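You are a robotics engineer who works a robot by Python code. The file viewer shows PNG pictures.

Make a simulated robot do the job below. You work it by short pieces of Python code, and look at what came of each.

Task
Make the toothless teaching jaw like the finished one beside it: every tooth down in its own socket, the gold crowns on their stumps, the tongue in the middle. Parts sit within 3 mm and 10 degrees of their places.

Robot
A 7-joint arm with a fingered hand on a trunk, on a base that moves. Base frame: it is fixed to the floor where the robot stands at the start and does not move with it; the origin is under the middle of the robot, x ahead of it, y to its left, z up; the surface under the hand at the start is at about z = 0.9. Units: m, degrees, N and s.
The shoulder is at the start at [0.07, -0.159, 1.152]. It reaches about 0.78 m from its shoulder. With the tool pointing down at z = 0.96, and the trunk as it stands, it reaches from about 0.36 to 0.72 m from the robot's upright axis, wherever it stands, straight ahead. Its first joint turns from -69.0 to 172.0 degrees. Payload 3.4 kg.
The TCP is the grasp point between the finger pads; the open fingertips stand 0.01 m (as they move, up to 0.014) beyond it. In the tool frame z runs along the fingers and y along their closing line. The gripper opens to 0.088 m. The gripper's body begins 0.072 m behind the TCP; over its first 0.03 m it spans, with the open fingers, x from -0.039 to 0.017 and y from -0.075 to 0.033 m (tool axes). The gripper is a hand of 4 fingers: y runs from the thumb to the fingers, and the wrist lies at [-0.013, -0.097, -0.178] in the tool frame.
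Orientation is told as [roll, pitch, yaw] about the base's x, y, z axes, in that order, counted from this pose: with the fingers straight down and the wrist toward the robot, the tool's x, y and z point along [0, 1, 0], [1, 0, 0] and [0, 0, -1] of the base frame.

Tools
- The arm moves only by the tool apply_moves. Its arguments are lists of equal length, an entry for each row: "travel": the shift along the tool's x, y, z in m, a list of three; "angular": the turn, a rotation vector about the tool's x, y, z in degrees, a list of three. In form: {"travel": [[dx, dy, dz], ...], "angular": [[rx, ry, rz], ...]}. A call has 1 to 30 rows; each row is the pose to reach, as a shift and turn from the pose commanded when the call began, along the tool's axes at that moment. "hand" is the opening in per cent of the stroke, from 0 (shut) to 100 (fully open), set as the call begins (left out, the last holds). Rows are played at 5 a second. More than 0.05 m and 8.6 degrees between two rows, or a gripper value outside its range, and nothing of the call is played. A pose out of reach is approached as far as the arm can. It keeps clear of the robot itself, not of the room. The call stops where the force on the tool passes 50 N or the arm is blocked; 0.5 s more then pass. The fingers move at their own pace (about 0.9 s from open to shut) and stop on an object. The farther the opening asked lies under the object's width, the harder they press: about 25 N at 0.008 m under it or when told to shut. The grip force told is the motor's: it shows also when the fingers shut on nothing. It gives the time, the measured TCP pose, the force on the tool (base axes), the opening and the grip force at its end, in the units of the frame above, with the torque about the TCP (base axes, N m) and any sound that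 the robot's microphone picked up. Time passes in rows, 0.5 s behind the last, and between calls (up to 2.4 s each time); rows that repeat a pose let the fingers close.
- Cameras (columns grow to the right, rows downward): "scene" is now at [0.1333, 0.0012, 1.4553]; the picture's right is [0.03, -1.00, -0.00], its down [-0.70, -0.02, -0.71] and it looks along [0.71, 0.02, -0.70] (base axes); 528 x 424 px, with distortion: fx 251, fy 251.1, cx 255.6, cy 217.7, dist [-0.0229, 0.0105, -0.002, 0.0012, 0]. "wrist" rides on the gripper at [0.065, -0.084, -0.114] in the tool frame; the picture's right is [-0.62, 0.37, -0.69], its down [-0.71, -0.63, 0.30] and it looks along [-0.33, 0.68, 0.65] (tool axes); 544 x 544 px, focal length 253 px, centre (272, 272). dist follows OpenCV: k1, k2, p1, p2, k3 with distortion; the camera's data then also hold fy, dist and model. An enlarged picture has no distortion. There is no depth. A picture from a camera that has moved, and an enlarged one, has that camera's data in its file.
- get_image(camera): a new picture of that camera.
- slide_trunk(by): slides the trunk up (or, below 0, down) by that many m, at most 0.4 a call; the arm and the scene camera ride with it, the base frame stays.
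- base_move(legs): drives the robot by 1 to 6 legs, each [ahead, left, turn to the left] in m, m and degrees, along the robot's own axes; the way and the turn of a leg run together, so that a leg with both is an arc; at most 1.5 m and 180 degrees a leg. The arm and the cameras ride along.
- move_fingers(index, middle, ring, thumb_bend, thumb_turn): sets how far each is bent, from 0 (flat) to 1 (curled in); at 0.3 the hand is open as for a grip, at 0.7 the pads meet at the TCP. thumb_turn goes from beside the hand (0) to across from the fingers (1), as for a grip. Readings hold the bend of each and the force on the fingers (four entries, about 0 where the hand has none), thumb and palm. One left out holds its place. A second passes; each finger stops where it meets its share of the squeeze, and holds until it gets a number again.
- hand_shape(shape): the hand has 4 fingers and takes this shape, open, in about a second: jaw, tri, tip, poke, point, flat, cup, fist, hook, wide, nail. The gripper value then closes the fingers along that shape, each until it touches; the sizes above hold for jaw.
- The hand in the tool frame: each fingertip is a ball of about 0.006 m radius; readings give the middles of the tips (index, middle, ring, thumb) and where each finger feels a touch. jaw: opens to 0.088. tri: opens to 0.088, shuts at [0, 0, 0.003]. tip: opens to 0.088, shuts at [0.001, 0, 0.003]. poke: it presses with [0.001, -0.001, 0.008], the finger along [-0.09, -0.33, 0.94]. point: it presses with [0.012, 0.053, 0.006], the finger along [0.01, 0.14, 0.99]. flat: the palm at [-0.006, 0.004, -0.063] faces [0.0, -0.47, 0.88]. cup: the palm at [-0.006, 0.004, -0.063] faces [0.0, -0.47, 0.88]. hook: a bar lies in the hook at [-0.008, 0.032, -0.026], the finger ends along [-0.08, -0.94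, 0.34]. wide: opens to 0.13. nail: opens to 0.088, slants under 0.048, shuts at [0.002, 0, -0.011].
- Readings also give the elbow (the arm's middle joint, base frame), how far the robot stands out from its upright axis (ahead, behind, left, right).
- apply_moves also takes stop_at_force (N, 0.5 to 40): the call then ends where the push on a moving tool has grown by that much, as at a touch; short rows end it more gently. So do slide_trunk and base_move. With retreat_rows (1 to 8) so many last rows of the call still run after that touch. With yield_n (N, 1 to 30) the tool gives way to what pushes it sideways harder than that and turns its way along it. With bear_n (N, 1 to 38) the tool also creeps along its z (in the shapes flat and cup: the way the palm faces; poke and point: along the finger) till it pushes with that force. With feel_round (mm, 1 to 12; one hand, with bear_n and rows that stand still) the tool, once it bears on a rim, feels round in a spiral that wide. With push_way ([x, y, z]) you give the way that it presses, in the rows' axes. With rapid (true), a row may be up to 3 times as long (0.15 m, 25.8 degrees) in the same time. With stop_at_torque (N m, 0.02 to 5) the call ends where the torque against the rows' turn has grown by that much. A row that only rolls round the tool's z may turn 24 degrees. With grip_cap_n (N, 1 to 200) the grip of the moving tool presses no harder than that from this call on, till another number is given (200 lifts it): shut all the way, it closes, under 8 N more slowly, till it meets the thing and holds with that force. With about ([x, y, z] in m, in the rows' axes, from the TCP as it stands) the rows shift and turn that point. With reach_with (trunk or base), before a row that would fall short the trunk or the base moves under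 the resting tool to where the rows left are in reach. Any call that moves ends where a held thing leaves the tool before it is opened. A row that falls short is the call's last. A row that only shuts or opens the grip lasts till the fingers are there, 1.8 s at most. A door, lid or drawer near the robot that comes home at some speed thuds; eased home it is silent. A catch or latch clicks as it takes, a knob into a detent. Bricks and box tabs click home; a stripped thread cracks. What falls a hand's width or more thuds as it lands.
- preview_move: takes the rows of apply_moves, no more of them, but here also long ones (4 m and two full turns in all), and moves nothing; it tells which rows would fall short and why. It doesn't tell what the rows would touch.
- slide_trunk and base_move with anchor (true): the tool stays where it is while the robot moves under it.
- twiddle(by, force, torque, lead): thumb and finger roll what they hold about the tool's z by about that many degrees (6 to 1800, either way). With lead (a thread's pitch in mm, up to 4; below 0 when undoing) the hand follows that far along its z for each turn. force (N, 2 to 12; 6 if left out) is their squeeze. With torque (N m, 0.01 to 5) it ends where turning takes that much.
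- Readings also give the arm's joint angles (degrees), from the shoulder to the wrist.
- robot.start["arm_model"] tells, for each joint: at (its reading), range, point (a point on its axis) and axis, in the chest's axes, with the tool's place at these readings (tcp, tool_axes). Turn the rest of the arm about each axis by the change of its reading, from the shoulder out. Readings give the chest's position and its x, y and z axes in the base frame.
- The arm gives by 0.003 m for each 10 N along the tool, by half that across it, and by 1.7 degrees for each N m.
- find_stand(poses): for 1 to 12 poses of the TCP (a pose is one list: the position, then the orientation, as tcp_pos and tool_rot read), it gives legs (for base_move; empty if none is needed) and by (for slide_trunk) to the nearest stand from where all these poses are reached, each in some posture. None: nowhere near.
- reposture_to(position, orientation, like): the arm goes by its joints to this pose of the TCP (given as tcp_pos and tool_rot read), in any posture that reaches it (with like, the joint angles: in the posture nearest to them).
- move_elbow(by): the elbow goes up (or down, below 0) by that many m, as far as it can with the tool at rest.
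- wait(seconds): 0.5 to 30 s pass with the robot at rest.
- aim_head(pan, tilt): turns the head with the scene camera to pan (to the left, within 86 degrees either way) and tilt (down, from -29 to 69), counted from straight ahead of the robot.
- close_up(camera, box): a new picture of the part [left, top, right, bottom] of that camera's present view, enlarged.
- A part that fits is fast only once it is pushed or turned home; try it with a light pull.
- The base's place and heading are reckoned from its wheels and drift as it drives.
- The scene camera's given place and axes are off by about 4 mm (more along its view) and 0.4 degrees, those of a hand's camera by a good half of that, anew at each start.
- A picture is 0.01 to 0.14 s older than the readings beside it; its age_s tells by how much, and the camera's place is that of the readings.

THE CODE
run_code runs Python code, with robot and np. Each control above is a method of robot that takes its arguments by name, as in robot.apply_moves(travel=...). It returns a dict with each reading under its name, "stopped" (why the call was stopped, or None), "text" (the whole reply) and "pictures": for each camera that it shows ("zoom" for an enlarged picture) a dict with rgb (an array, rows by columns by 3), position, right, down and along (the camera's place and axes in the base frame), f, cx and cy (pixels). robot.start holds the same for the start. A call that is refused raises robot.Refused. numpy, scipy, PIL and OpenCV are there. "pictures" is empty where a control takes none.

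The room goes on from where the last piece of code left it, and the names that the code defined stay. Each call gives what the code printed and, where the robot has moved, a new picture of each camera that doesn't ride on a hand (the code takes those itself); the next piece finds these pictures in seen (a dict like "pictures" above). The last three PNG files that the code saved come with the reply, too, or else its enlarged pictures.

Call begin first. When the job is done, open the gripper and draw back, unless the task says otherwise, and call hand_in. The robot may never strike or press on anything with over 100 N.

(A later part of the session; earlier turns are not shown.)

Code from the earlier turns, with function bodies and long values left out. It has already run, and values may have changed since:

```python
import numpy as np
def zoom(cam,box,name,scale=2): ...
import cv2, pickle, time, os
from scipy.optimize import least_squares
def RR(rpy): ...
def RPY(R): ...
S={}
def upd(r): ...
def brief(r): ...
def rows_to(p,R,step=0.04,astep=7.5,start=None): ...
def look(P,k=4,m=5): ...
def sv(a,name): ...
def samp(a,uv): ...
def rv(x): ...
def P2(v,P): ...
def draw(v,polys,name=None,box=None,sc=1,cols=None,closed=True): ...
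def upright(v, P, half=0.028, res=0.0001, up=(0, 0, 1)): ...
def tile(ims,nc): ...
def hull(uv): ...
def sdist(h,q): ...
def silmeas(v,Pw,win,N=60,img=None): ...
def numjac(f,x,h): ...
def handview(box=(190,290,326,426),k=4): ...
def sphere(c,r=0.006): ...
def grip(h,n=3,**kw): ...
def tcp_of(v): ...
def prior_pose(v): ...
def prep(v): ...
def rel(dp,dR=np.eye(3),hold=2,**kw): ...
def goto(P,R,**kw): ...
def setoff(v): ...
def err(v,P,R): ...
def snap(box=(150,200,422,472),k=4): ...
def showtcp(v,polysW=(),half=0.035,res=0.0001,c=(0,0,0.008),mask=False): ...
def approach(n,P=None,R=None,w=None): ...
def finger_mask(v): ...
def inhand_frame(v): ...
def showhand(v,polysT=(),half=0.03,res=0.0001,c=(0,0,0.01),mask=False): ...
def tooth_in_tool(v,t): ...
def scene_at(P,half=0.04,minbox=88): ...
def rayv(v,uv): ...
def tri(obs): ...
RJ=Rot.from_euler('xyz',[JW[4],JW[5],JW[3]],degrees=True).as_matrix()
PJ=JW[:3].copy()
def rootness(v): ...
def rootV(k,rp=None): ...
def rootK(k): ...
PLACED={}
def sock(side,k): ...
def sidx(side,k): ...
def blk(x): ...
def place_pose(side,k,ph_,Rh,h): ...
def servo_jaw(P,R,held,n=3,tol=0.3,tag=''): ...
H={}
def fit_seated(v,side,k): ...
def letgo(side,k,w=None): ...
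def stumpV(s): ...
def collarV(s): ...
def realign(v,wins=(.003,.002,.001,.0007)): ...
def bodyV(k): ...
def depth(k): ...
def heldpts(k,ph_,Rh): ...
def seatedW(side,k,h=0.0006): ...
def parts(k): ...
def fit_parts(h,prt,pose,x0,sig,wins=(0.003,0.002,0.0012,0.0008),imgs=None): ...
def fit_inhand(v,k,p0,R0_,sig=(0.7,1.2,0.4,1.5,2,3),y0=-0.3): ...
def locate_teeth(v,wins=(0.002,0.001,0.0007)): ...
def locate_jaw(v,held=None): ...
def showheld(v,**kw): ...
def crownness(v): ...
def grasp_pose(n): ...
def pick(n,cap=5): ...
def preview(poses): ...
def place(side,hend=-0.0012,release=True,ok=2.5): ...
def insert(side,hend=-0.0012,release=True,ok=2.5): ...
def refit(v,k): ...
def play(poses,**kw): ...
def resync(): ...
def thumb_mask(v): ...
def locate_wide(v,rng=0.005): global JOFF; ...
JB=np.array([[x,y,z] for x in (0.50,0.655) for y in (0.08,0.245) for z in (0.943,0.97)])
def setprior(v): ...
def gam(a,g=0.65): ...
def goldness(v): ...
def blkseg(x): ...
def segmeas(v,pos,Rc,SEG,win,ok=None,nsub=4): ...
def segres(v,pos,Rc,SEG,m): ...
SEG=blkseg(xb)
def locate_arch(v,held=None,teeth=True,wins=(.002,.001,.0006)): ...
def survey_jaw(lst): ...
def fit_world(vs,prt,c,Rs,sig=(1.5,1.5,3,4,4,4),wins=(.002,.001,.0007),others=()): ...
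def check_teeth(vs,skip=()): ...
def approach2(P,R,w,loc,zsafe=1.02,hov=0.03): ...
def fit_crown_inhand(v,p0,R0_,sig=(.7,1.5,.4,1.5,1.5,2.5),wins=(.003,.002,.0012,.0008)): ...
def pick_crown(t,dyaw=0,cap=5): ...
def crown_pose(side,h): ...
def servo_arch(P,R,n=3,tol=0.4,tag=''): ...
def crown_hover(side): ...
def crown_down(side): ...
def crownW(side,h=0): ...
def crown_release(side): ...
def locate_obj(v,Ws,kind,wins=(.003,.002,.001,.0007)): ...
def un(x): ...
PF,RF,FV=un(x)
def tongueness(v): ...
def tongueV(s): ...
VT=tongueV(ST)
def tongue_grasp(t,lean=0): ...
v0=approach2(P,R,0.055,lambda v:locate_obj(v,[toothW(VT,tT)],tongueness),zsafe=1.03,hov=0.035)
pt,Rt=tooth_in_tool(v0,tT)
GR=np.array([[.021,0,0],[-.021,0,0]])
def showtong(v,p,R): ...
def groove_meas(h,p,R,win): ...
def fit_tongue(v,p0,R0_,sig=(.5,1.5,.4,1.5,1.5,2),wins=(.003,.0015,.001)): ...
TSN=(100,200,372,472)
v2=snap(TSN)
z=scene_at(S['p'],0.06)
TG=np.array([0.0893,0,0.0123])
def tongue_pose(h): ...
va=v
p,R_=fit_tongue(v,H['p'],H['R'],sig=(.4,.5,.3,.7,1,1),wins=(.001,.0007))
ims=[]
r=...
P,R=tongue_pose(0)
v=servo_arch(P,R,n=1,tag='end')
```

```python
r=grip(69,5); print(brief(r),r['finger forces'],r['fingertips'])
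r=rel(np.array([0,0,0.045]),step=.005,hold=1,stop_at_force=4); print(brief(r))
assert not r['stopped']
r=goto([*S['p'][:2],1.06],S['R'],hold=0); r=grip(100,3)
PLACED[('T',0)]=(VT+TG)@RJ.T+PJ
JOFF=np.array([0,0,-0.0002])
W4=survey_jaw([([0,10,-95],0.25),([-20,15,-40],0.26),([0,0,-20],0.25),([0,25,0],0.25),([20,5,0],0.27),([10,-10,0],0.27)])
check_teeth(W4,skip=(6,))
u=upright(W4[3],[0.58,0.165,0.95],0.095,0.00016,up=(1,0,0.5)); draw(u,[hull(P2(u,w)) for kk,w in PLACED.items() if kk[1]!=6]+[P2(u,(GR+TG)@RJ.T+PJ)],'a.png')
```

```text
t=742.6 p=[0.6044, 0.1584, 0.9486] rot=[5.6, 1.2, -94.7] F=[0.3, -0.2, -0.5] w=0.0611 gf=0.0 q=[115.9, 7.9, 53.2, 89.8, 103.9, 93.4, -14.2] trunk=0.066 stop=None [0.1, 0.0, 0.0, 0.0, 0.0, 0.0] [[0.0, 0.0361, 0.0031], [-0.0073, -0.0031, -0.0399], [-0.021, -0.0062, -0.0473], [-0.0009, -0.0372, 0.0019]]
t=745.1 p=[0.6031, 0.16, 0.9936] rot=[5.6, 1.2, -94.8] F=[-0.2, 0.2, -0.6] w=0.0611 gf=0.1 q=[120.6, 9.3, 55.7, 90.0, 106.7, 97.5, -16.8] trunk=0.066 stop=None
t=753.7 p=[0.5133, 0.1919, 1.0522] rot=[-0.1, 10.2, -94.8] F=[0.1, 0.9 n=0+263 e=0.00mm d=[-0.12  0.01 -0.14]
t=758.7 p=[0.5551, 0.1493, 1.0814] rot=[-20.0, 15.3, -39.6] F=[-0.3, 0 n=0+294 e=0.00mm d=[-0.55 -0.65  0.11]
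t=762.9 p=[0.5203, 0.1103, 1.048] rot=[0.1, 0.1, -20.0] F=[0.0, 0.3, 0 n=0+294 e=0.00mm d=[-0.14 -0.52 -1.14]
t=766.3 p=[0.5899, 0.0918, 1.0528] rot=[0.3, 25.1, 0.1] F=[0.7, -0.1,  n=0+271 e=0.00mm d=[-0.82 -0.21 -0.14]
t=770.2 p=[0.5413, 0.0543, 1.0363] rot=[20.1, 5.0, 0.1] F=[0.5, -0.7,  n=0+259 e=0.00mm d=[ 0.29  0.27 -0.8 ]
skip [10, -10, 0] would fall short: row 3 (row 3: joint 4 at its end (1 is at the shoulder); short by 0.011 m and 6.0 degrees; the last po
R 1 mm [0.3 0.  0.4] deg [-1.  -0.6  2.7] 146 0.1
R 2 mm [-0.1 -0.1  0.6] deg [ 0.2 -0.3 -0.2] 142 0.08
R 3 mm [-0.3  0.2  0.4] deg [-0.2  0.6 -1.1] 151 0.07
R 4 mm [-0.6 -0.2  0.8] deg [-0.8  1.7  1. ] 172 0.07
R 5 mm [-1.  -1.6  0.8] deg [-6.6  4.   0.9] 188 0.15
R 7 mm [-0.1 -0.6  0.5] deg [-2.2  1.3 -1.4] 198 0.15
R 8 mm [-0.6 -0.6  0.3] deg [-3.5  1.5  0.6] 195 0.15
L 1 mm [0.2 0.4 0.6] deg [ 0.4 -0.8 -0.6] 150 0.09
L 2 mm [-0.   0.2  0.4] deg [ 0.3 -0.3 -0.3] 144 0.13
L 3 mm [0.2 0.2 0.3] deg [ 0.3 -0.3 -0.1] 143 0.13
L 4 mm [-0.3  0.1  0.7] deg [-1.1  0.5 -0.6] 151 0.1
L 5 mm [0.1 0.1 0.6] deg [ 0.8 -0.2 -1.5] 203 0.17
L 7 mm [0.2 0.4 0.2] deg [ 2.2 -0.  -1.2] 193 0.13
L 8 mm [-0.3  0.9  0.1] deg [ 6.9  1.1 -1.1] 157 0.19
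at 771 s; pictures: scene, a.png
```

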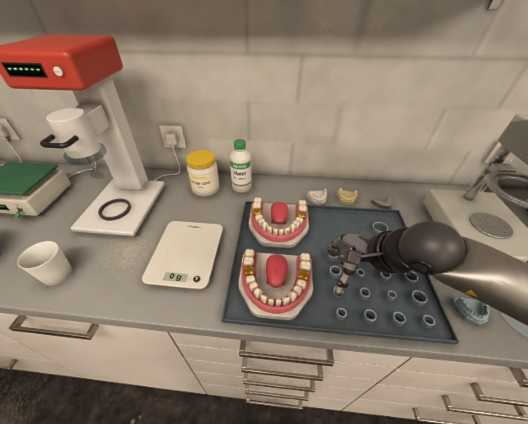

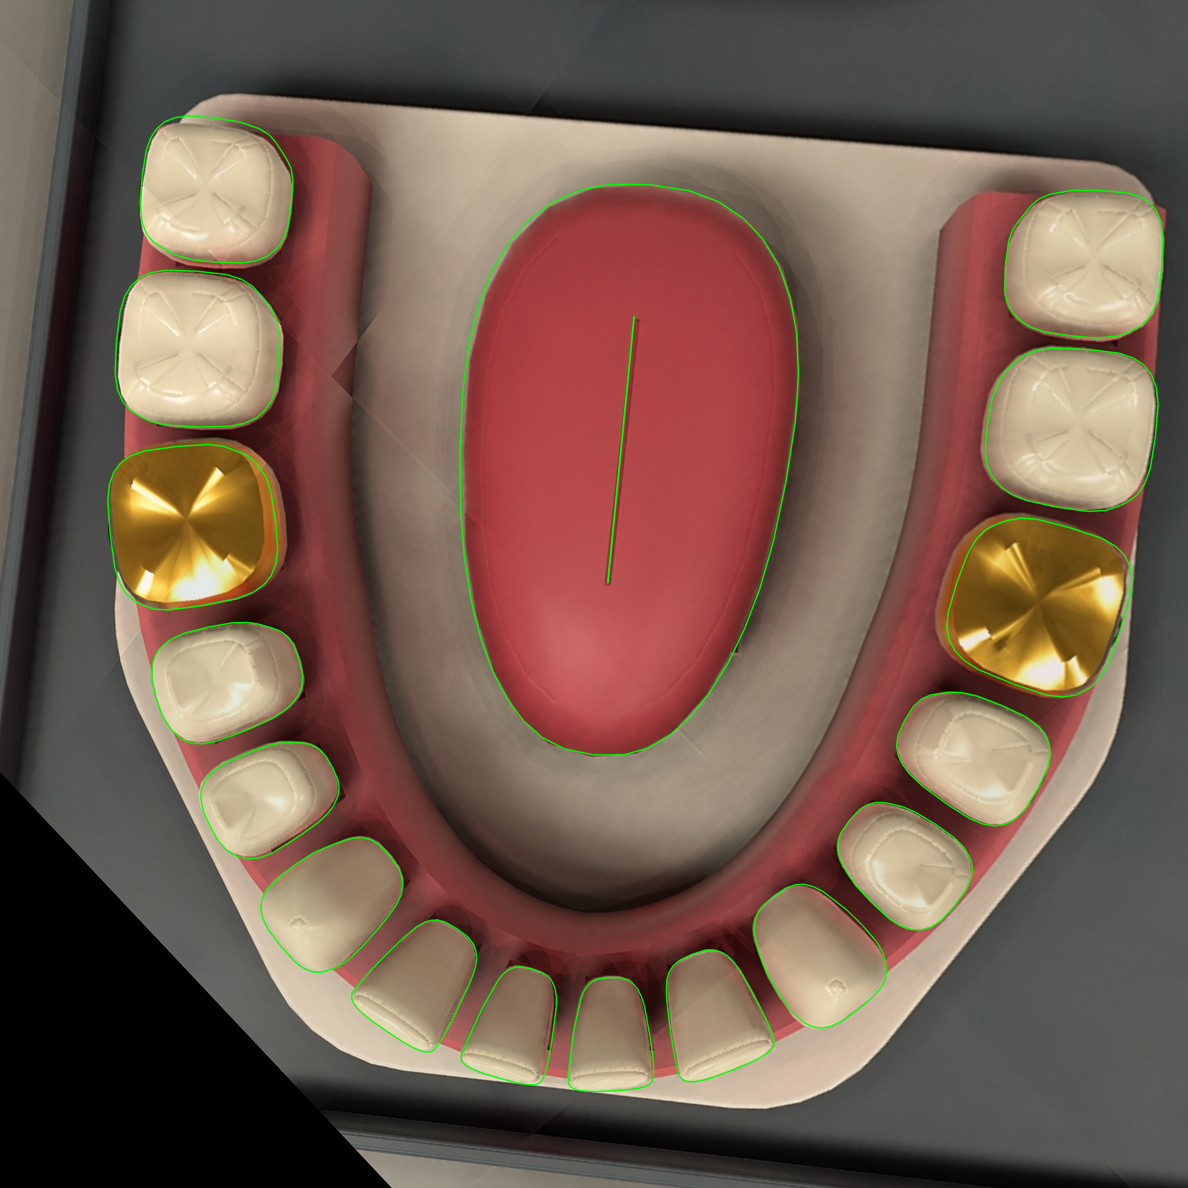

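```python
pairs=[]
for j in (3,1,0):
    f_=FV[j]; pf,Rf=tcp_of(f_); P=PJ+RJ@(RF.T@(pf-PF)); R=RJ@RF.T@Rf; t_=preview(rows_to(P,R))
    if not t_.startswith('every'): print(j,P,t_[:150]); continue
    r=goto(P,R,hold=4); v=locate_arch(look(JB)); setoff(v); r=goto(P,R,hold=4); v=locate_arch(look(JB)); print(j,v['info'],err(v,P,R)[0]); pairs.append((f_,v))
for (f_,v),nm_ in zip(pairs,'abc'):
    c=np.array([0.066,0,0.006])
    sv(tile([upright(f_,PF+RF@c,0.095,0.00022)['rgb'],upright(v,PJ+RJ@c,0.095,0.00022)['rgb']],2),nm_+'.png')
```

```text
3 n=0+253 e=0.00mm d=[-0.73 -0.43 -0.28] [ 0.1975  0.2681 -0.2296]
1 [0.4505 0.1578 1.0496] would fall short: row 3, 4, 5 (row 3: joint 4 at its end (1 is at the shoulder); short by 0.01 m and 2.0 degrees; another posture of the arm reaches t
0 n=0+246 e=0.00mm d=[-0.01  0.18  0.35] [-0.3753 -0.3345 -0.649 ]
at 785 s; pictures: scene, a.png, b.png
```

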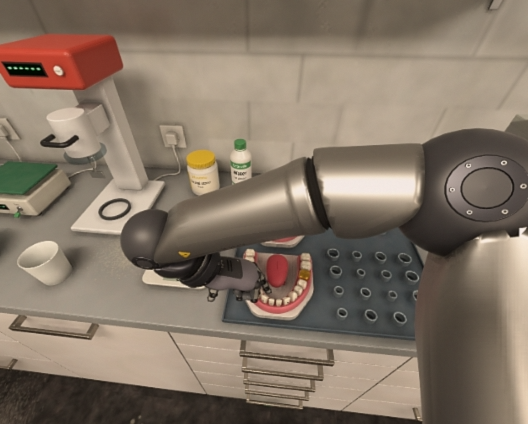

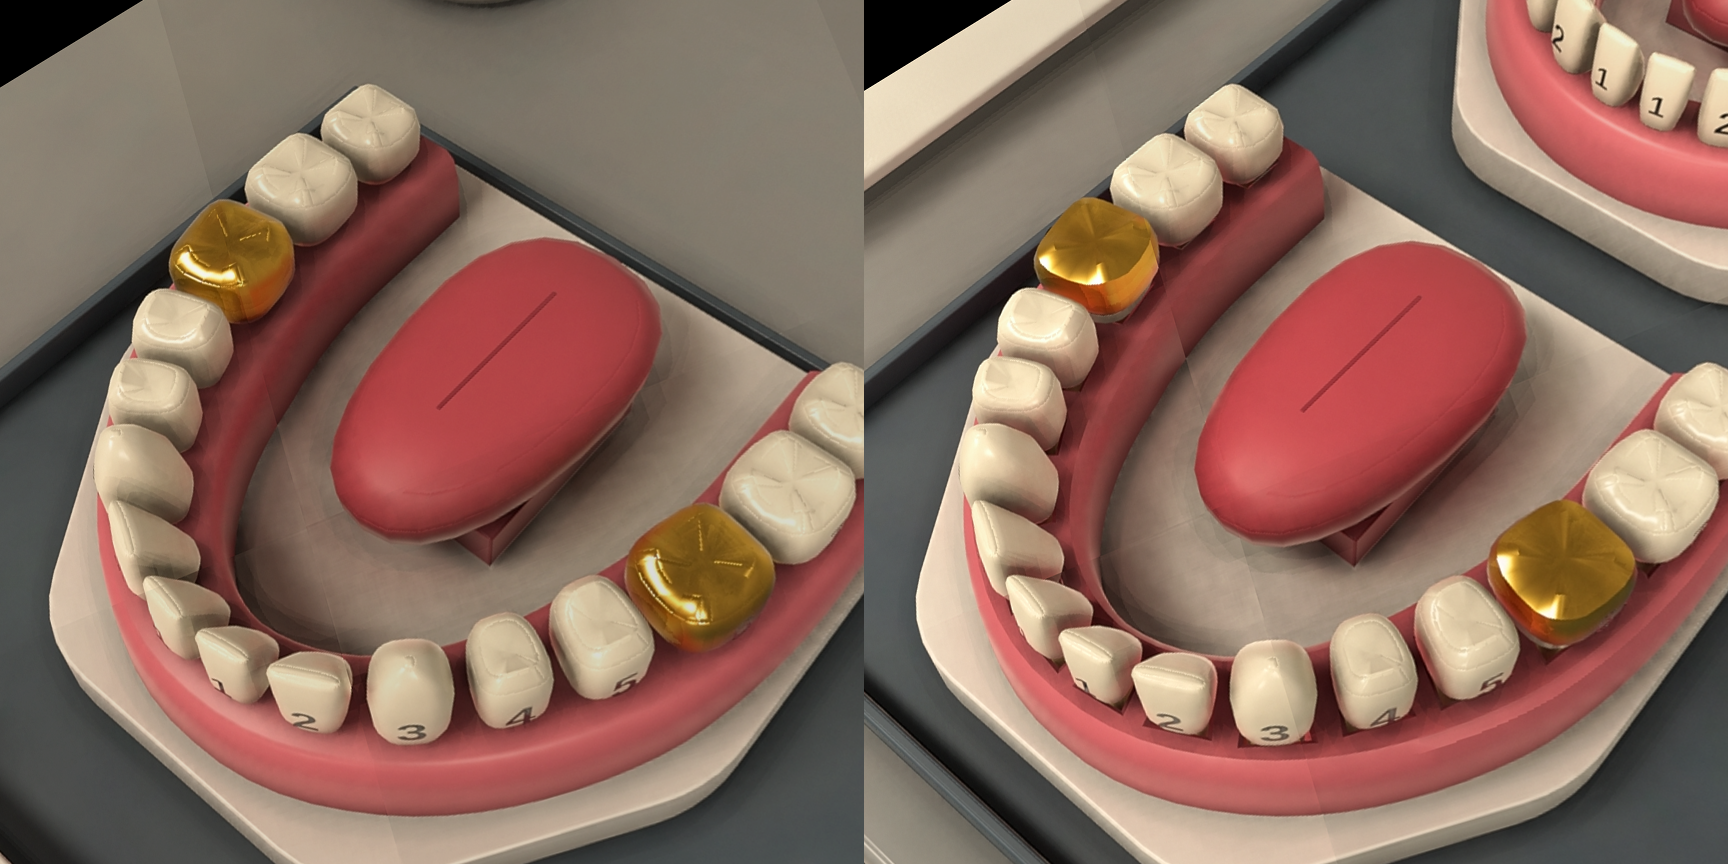

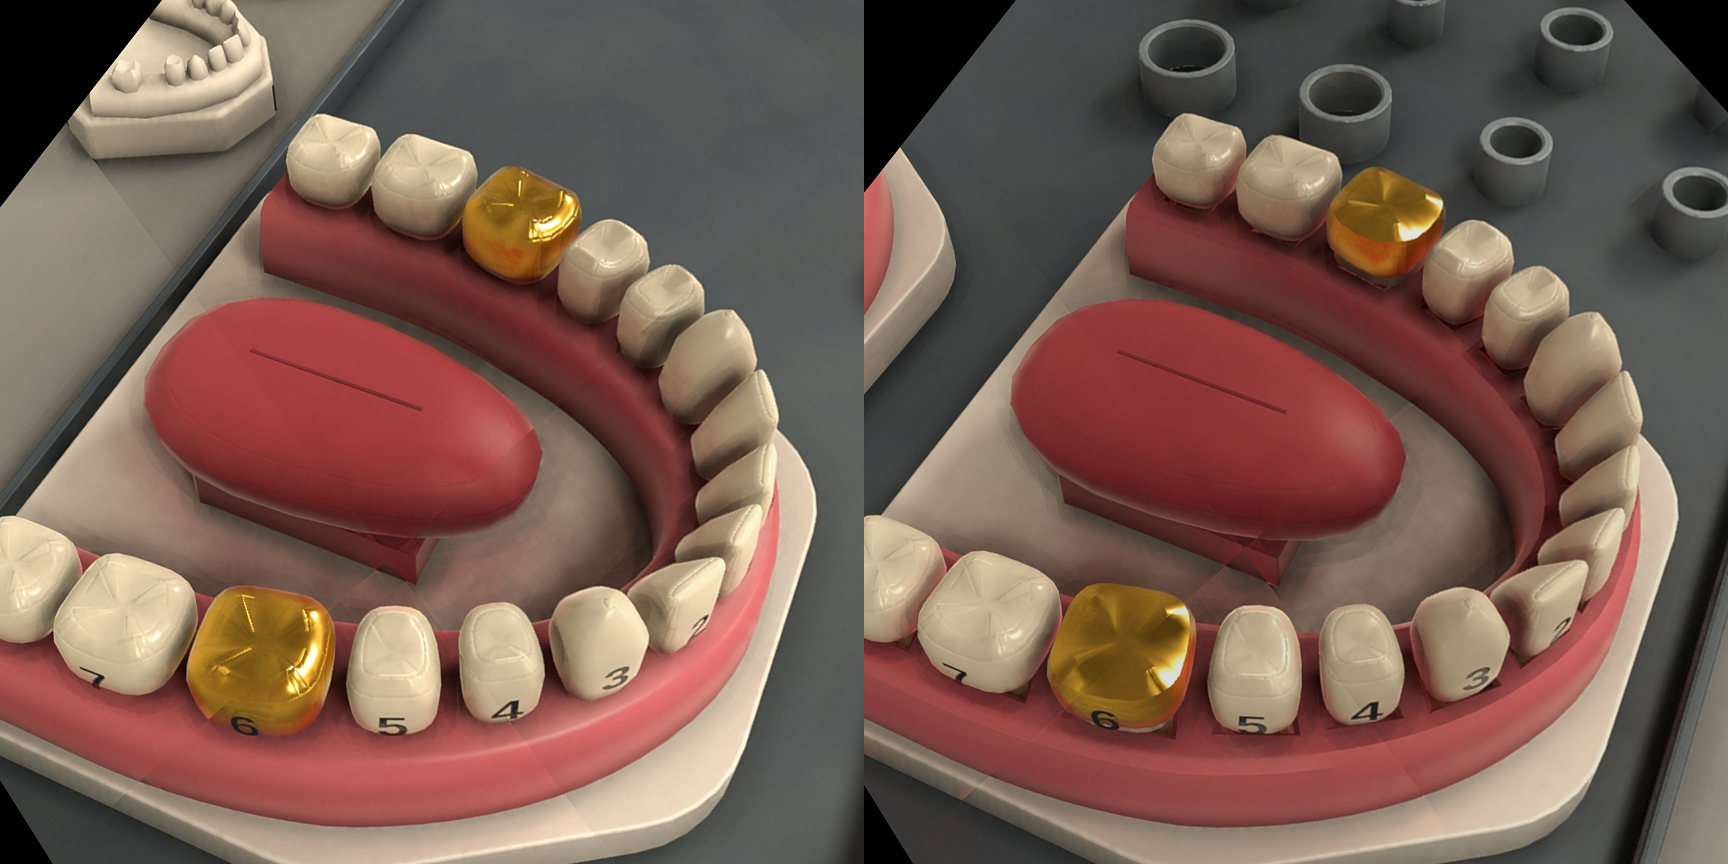

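```python
r=goto([0.52,0.20,1.12],-60,hold=0); r=goto([0.60,-0.08,1.15],-5,hand=100,hold=2); print(brief(r))
r=upd(robot.wait(seconds=5)); print(r['finger forces'])
zoom('scene',[220,185,350,330],'a.png'); zoom('scene',[232,240,322,315],'b.png')
```

```text
t=790.7 p=[0.6004, -0.0832, 1.1506] rot=[0.3, -0.3, -5.4] F=[-0.6, -0.3, 0.7] w=0.0783 gf=0.1 q=[149.1, 72.9, 55.9, 108.7, 89.2, 77.3, -141.3] trunk=0.066 stop=None
[0.0, 0.1, 0.0, 0.0, 0.0, 0.0]
at 796 s; pictures: scene, a.png, b.png
```

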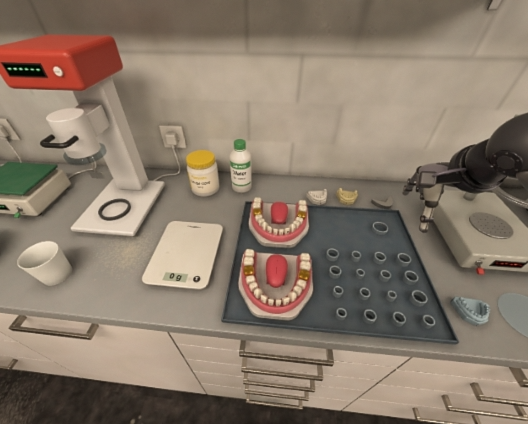

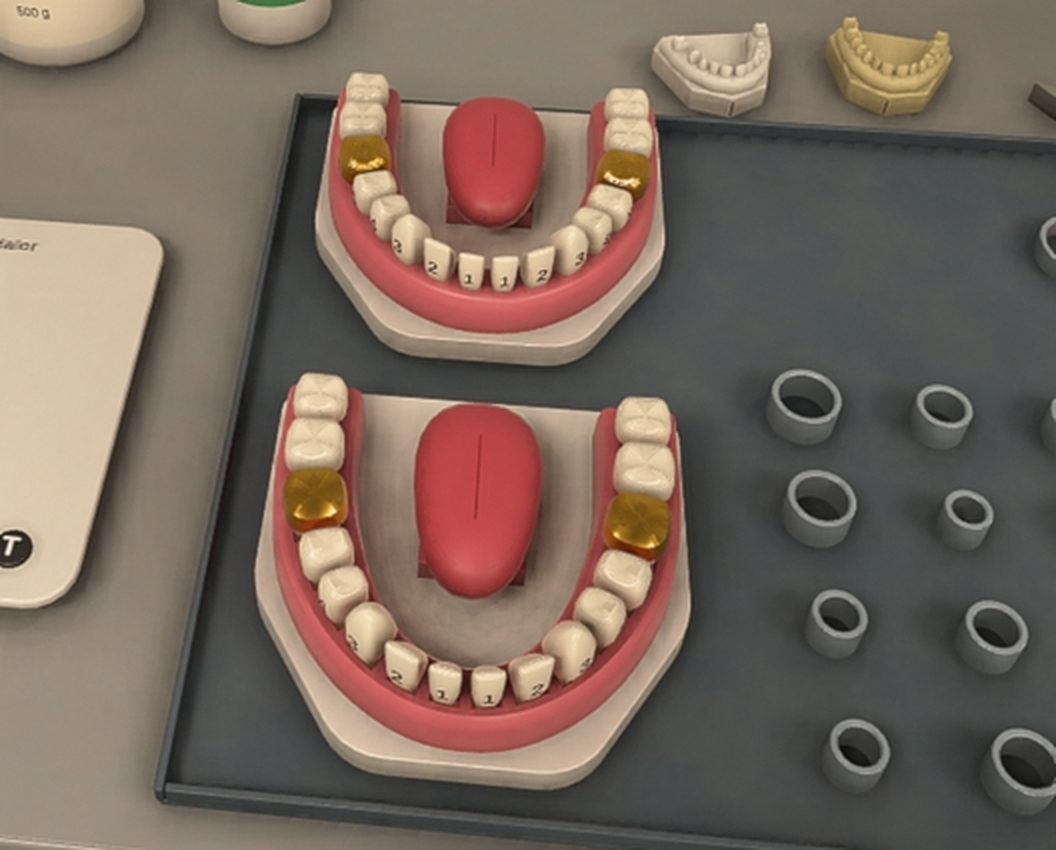

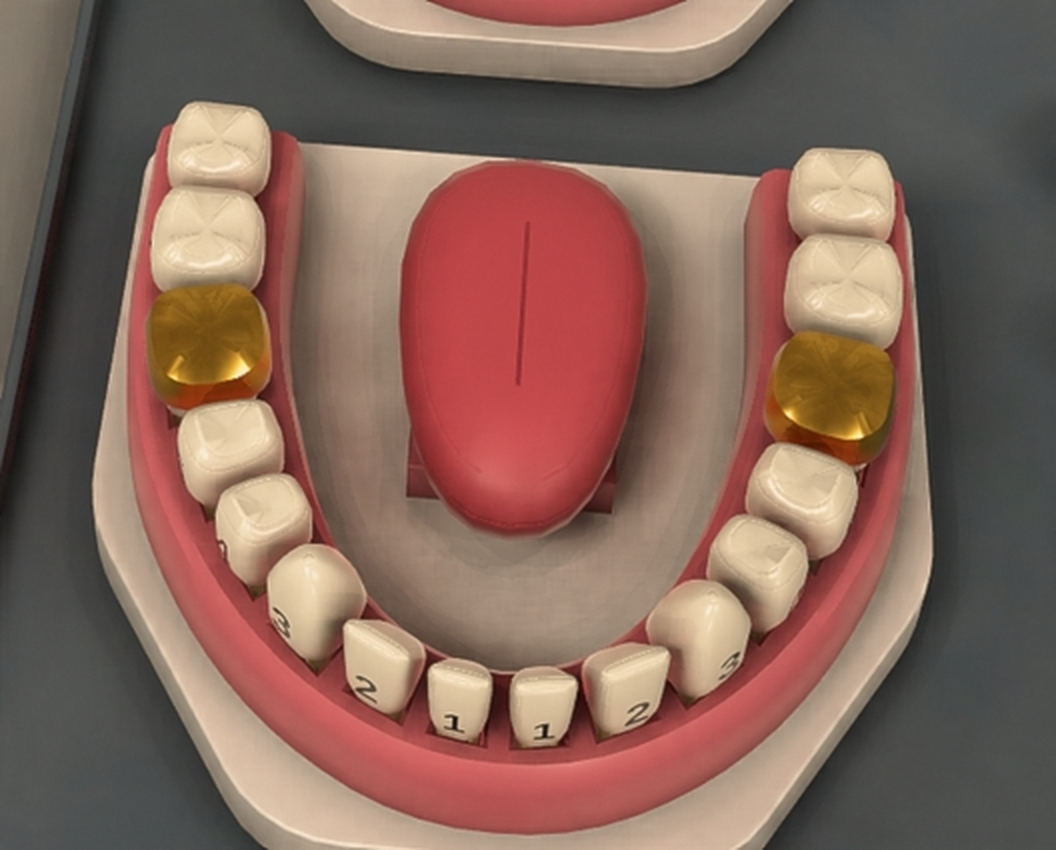

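Request:
hand_in()

```text
Handed in.
```

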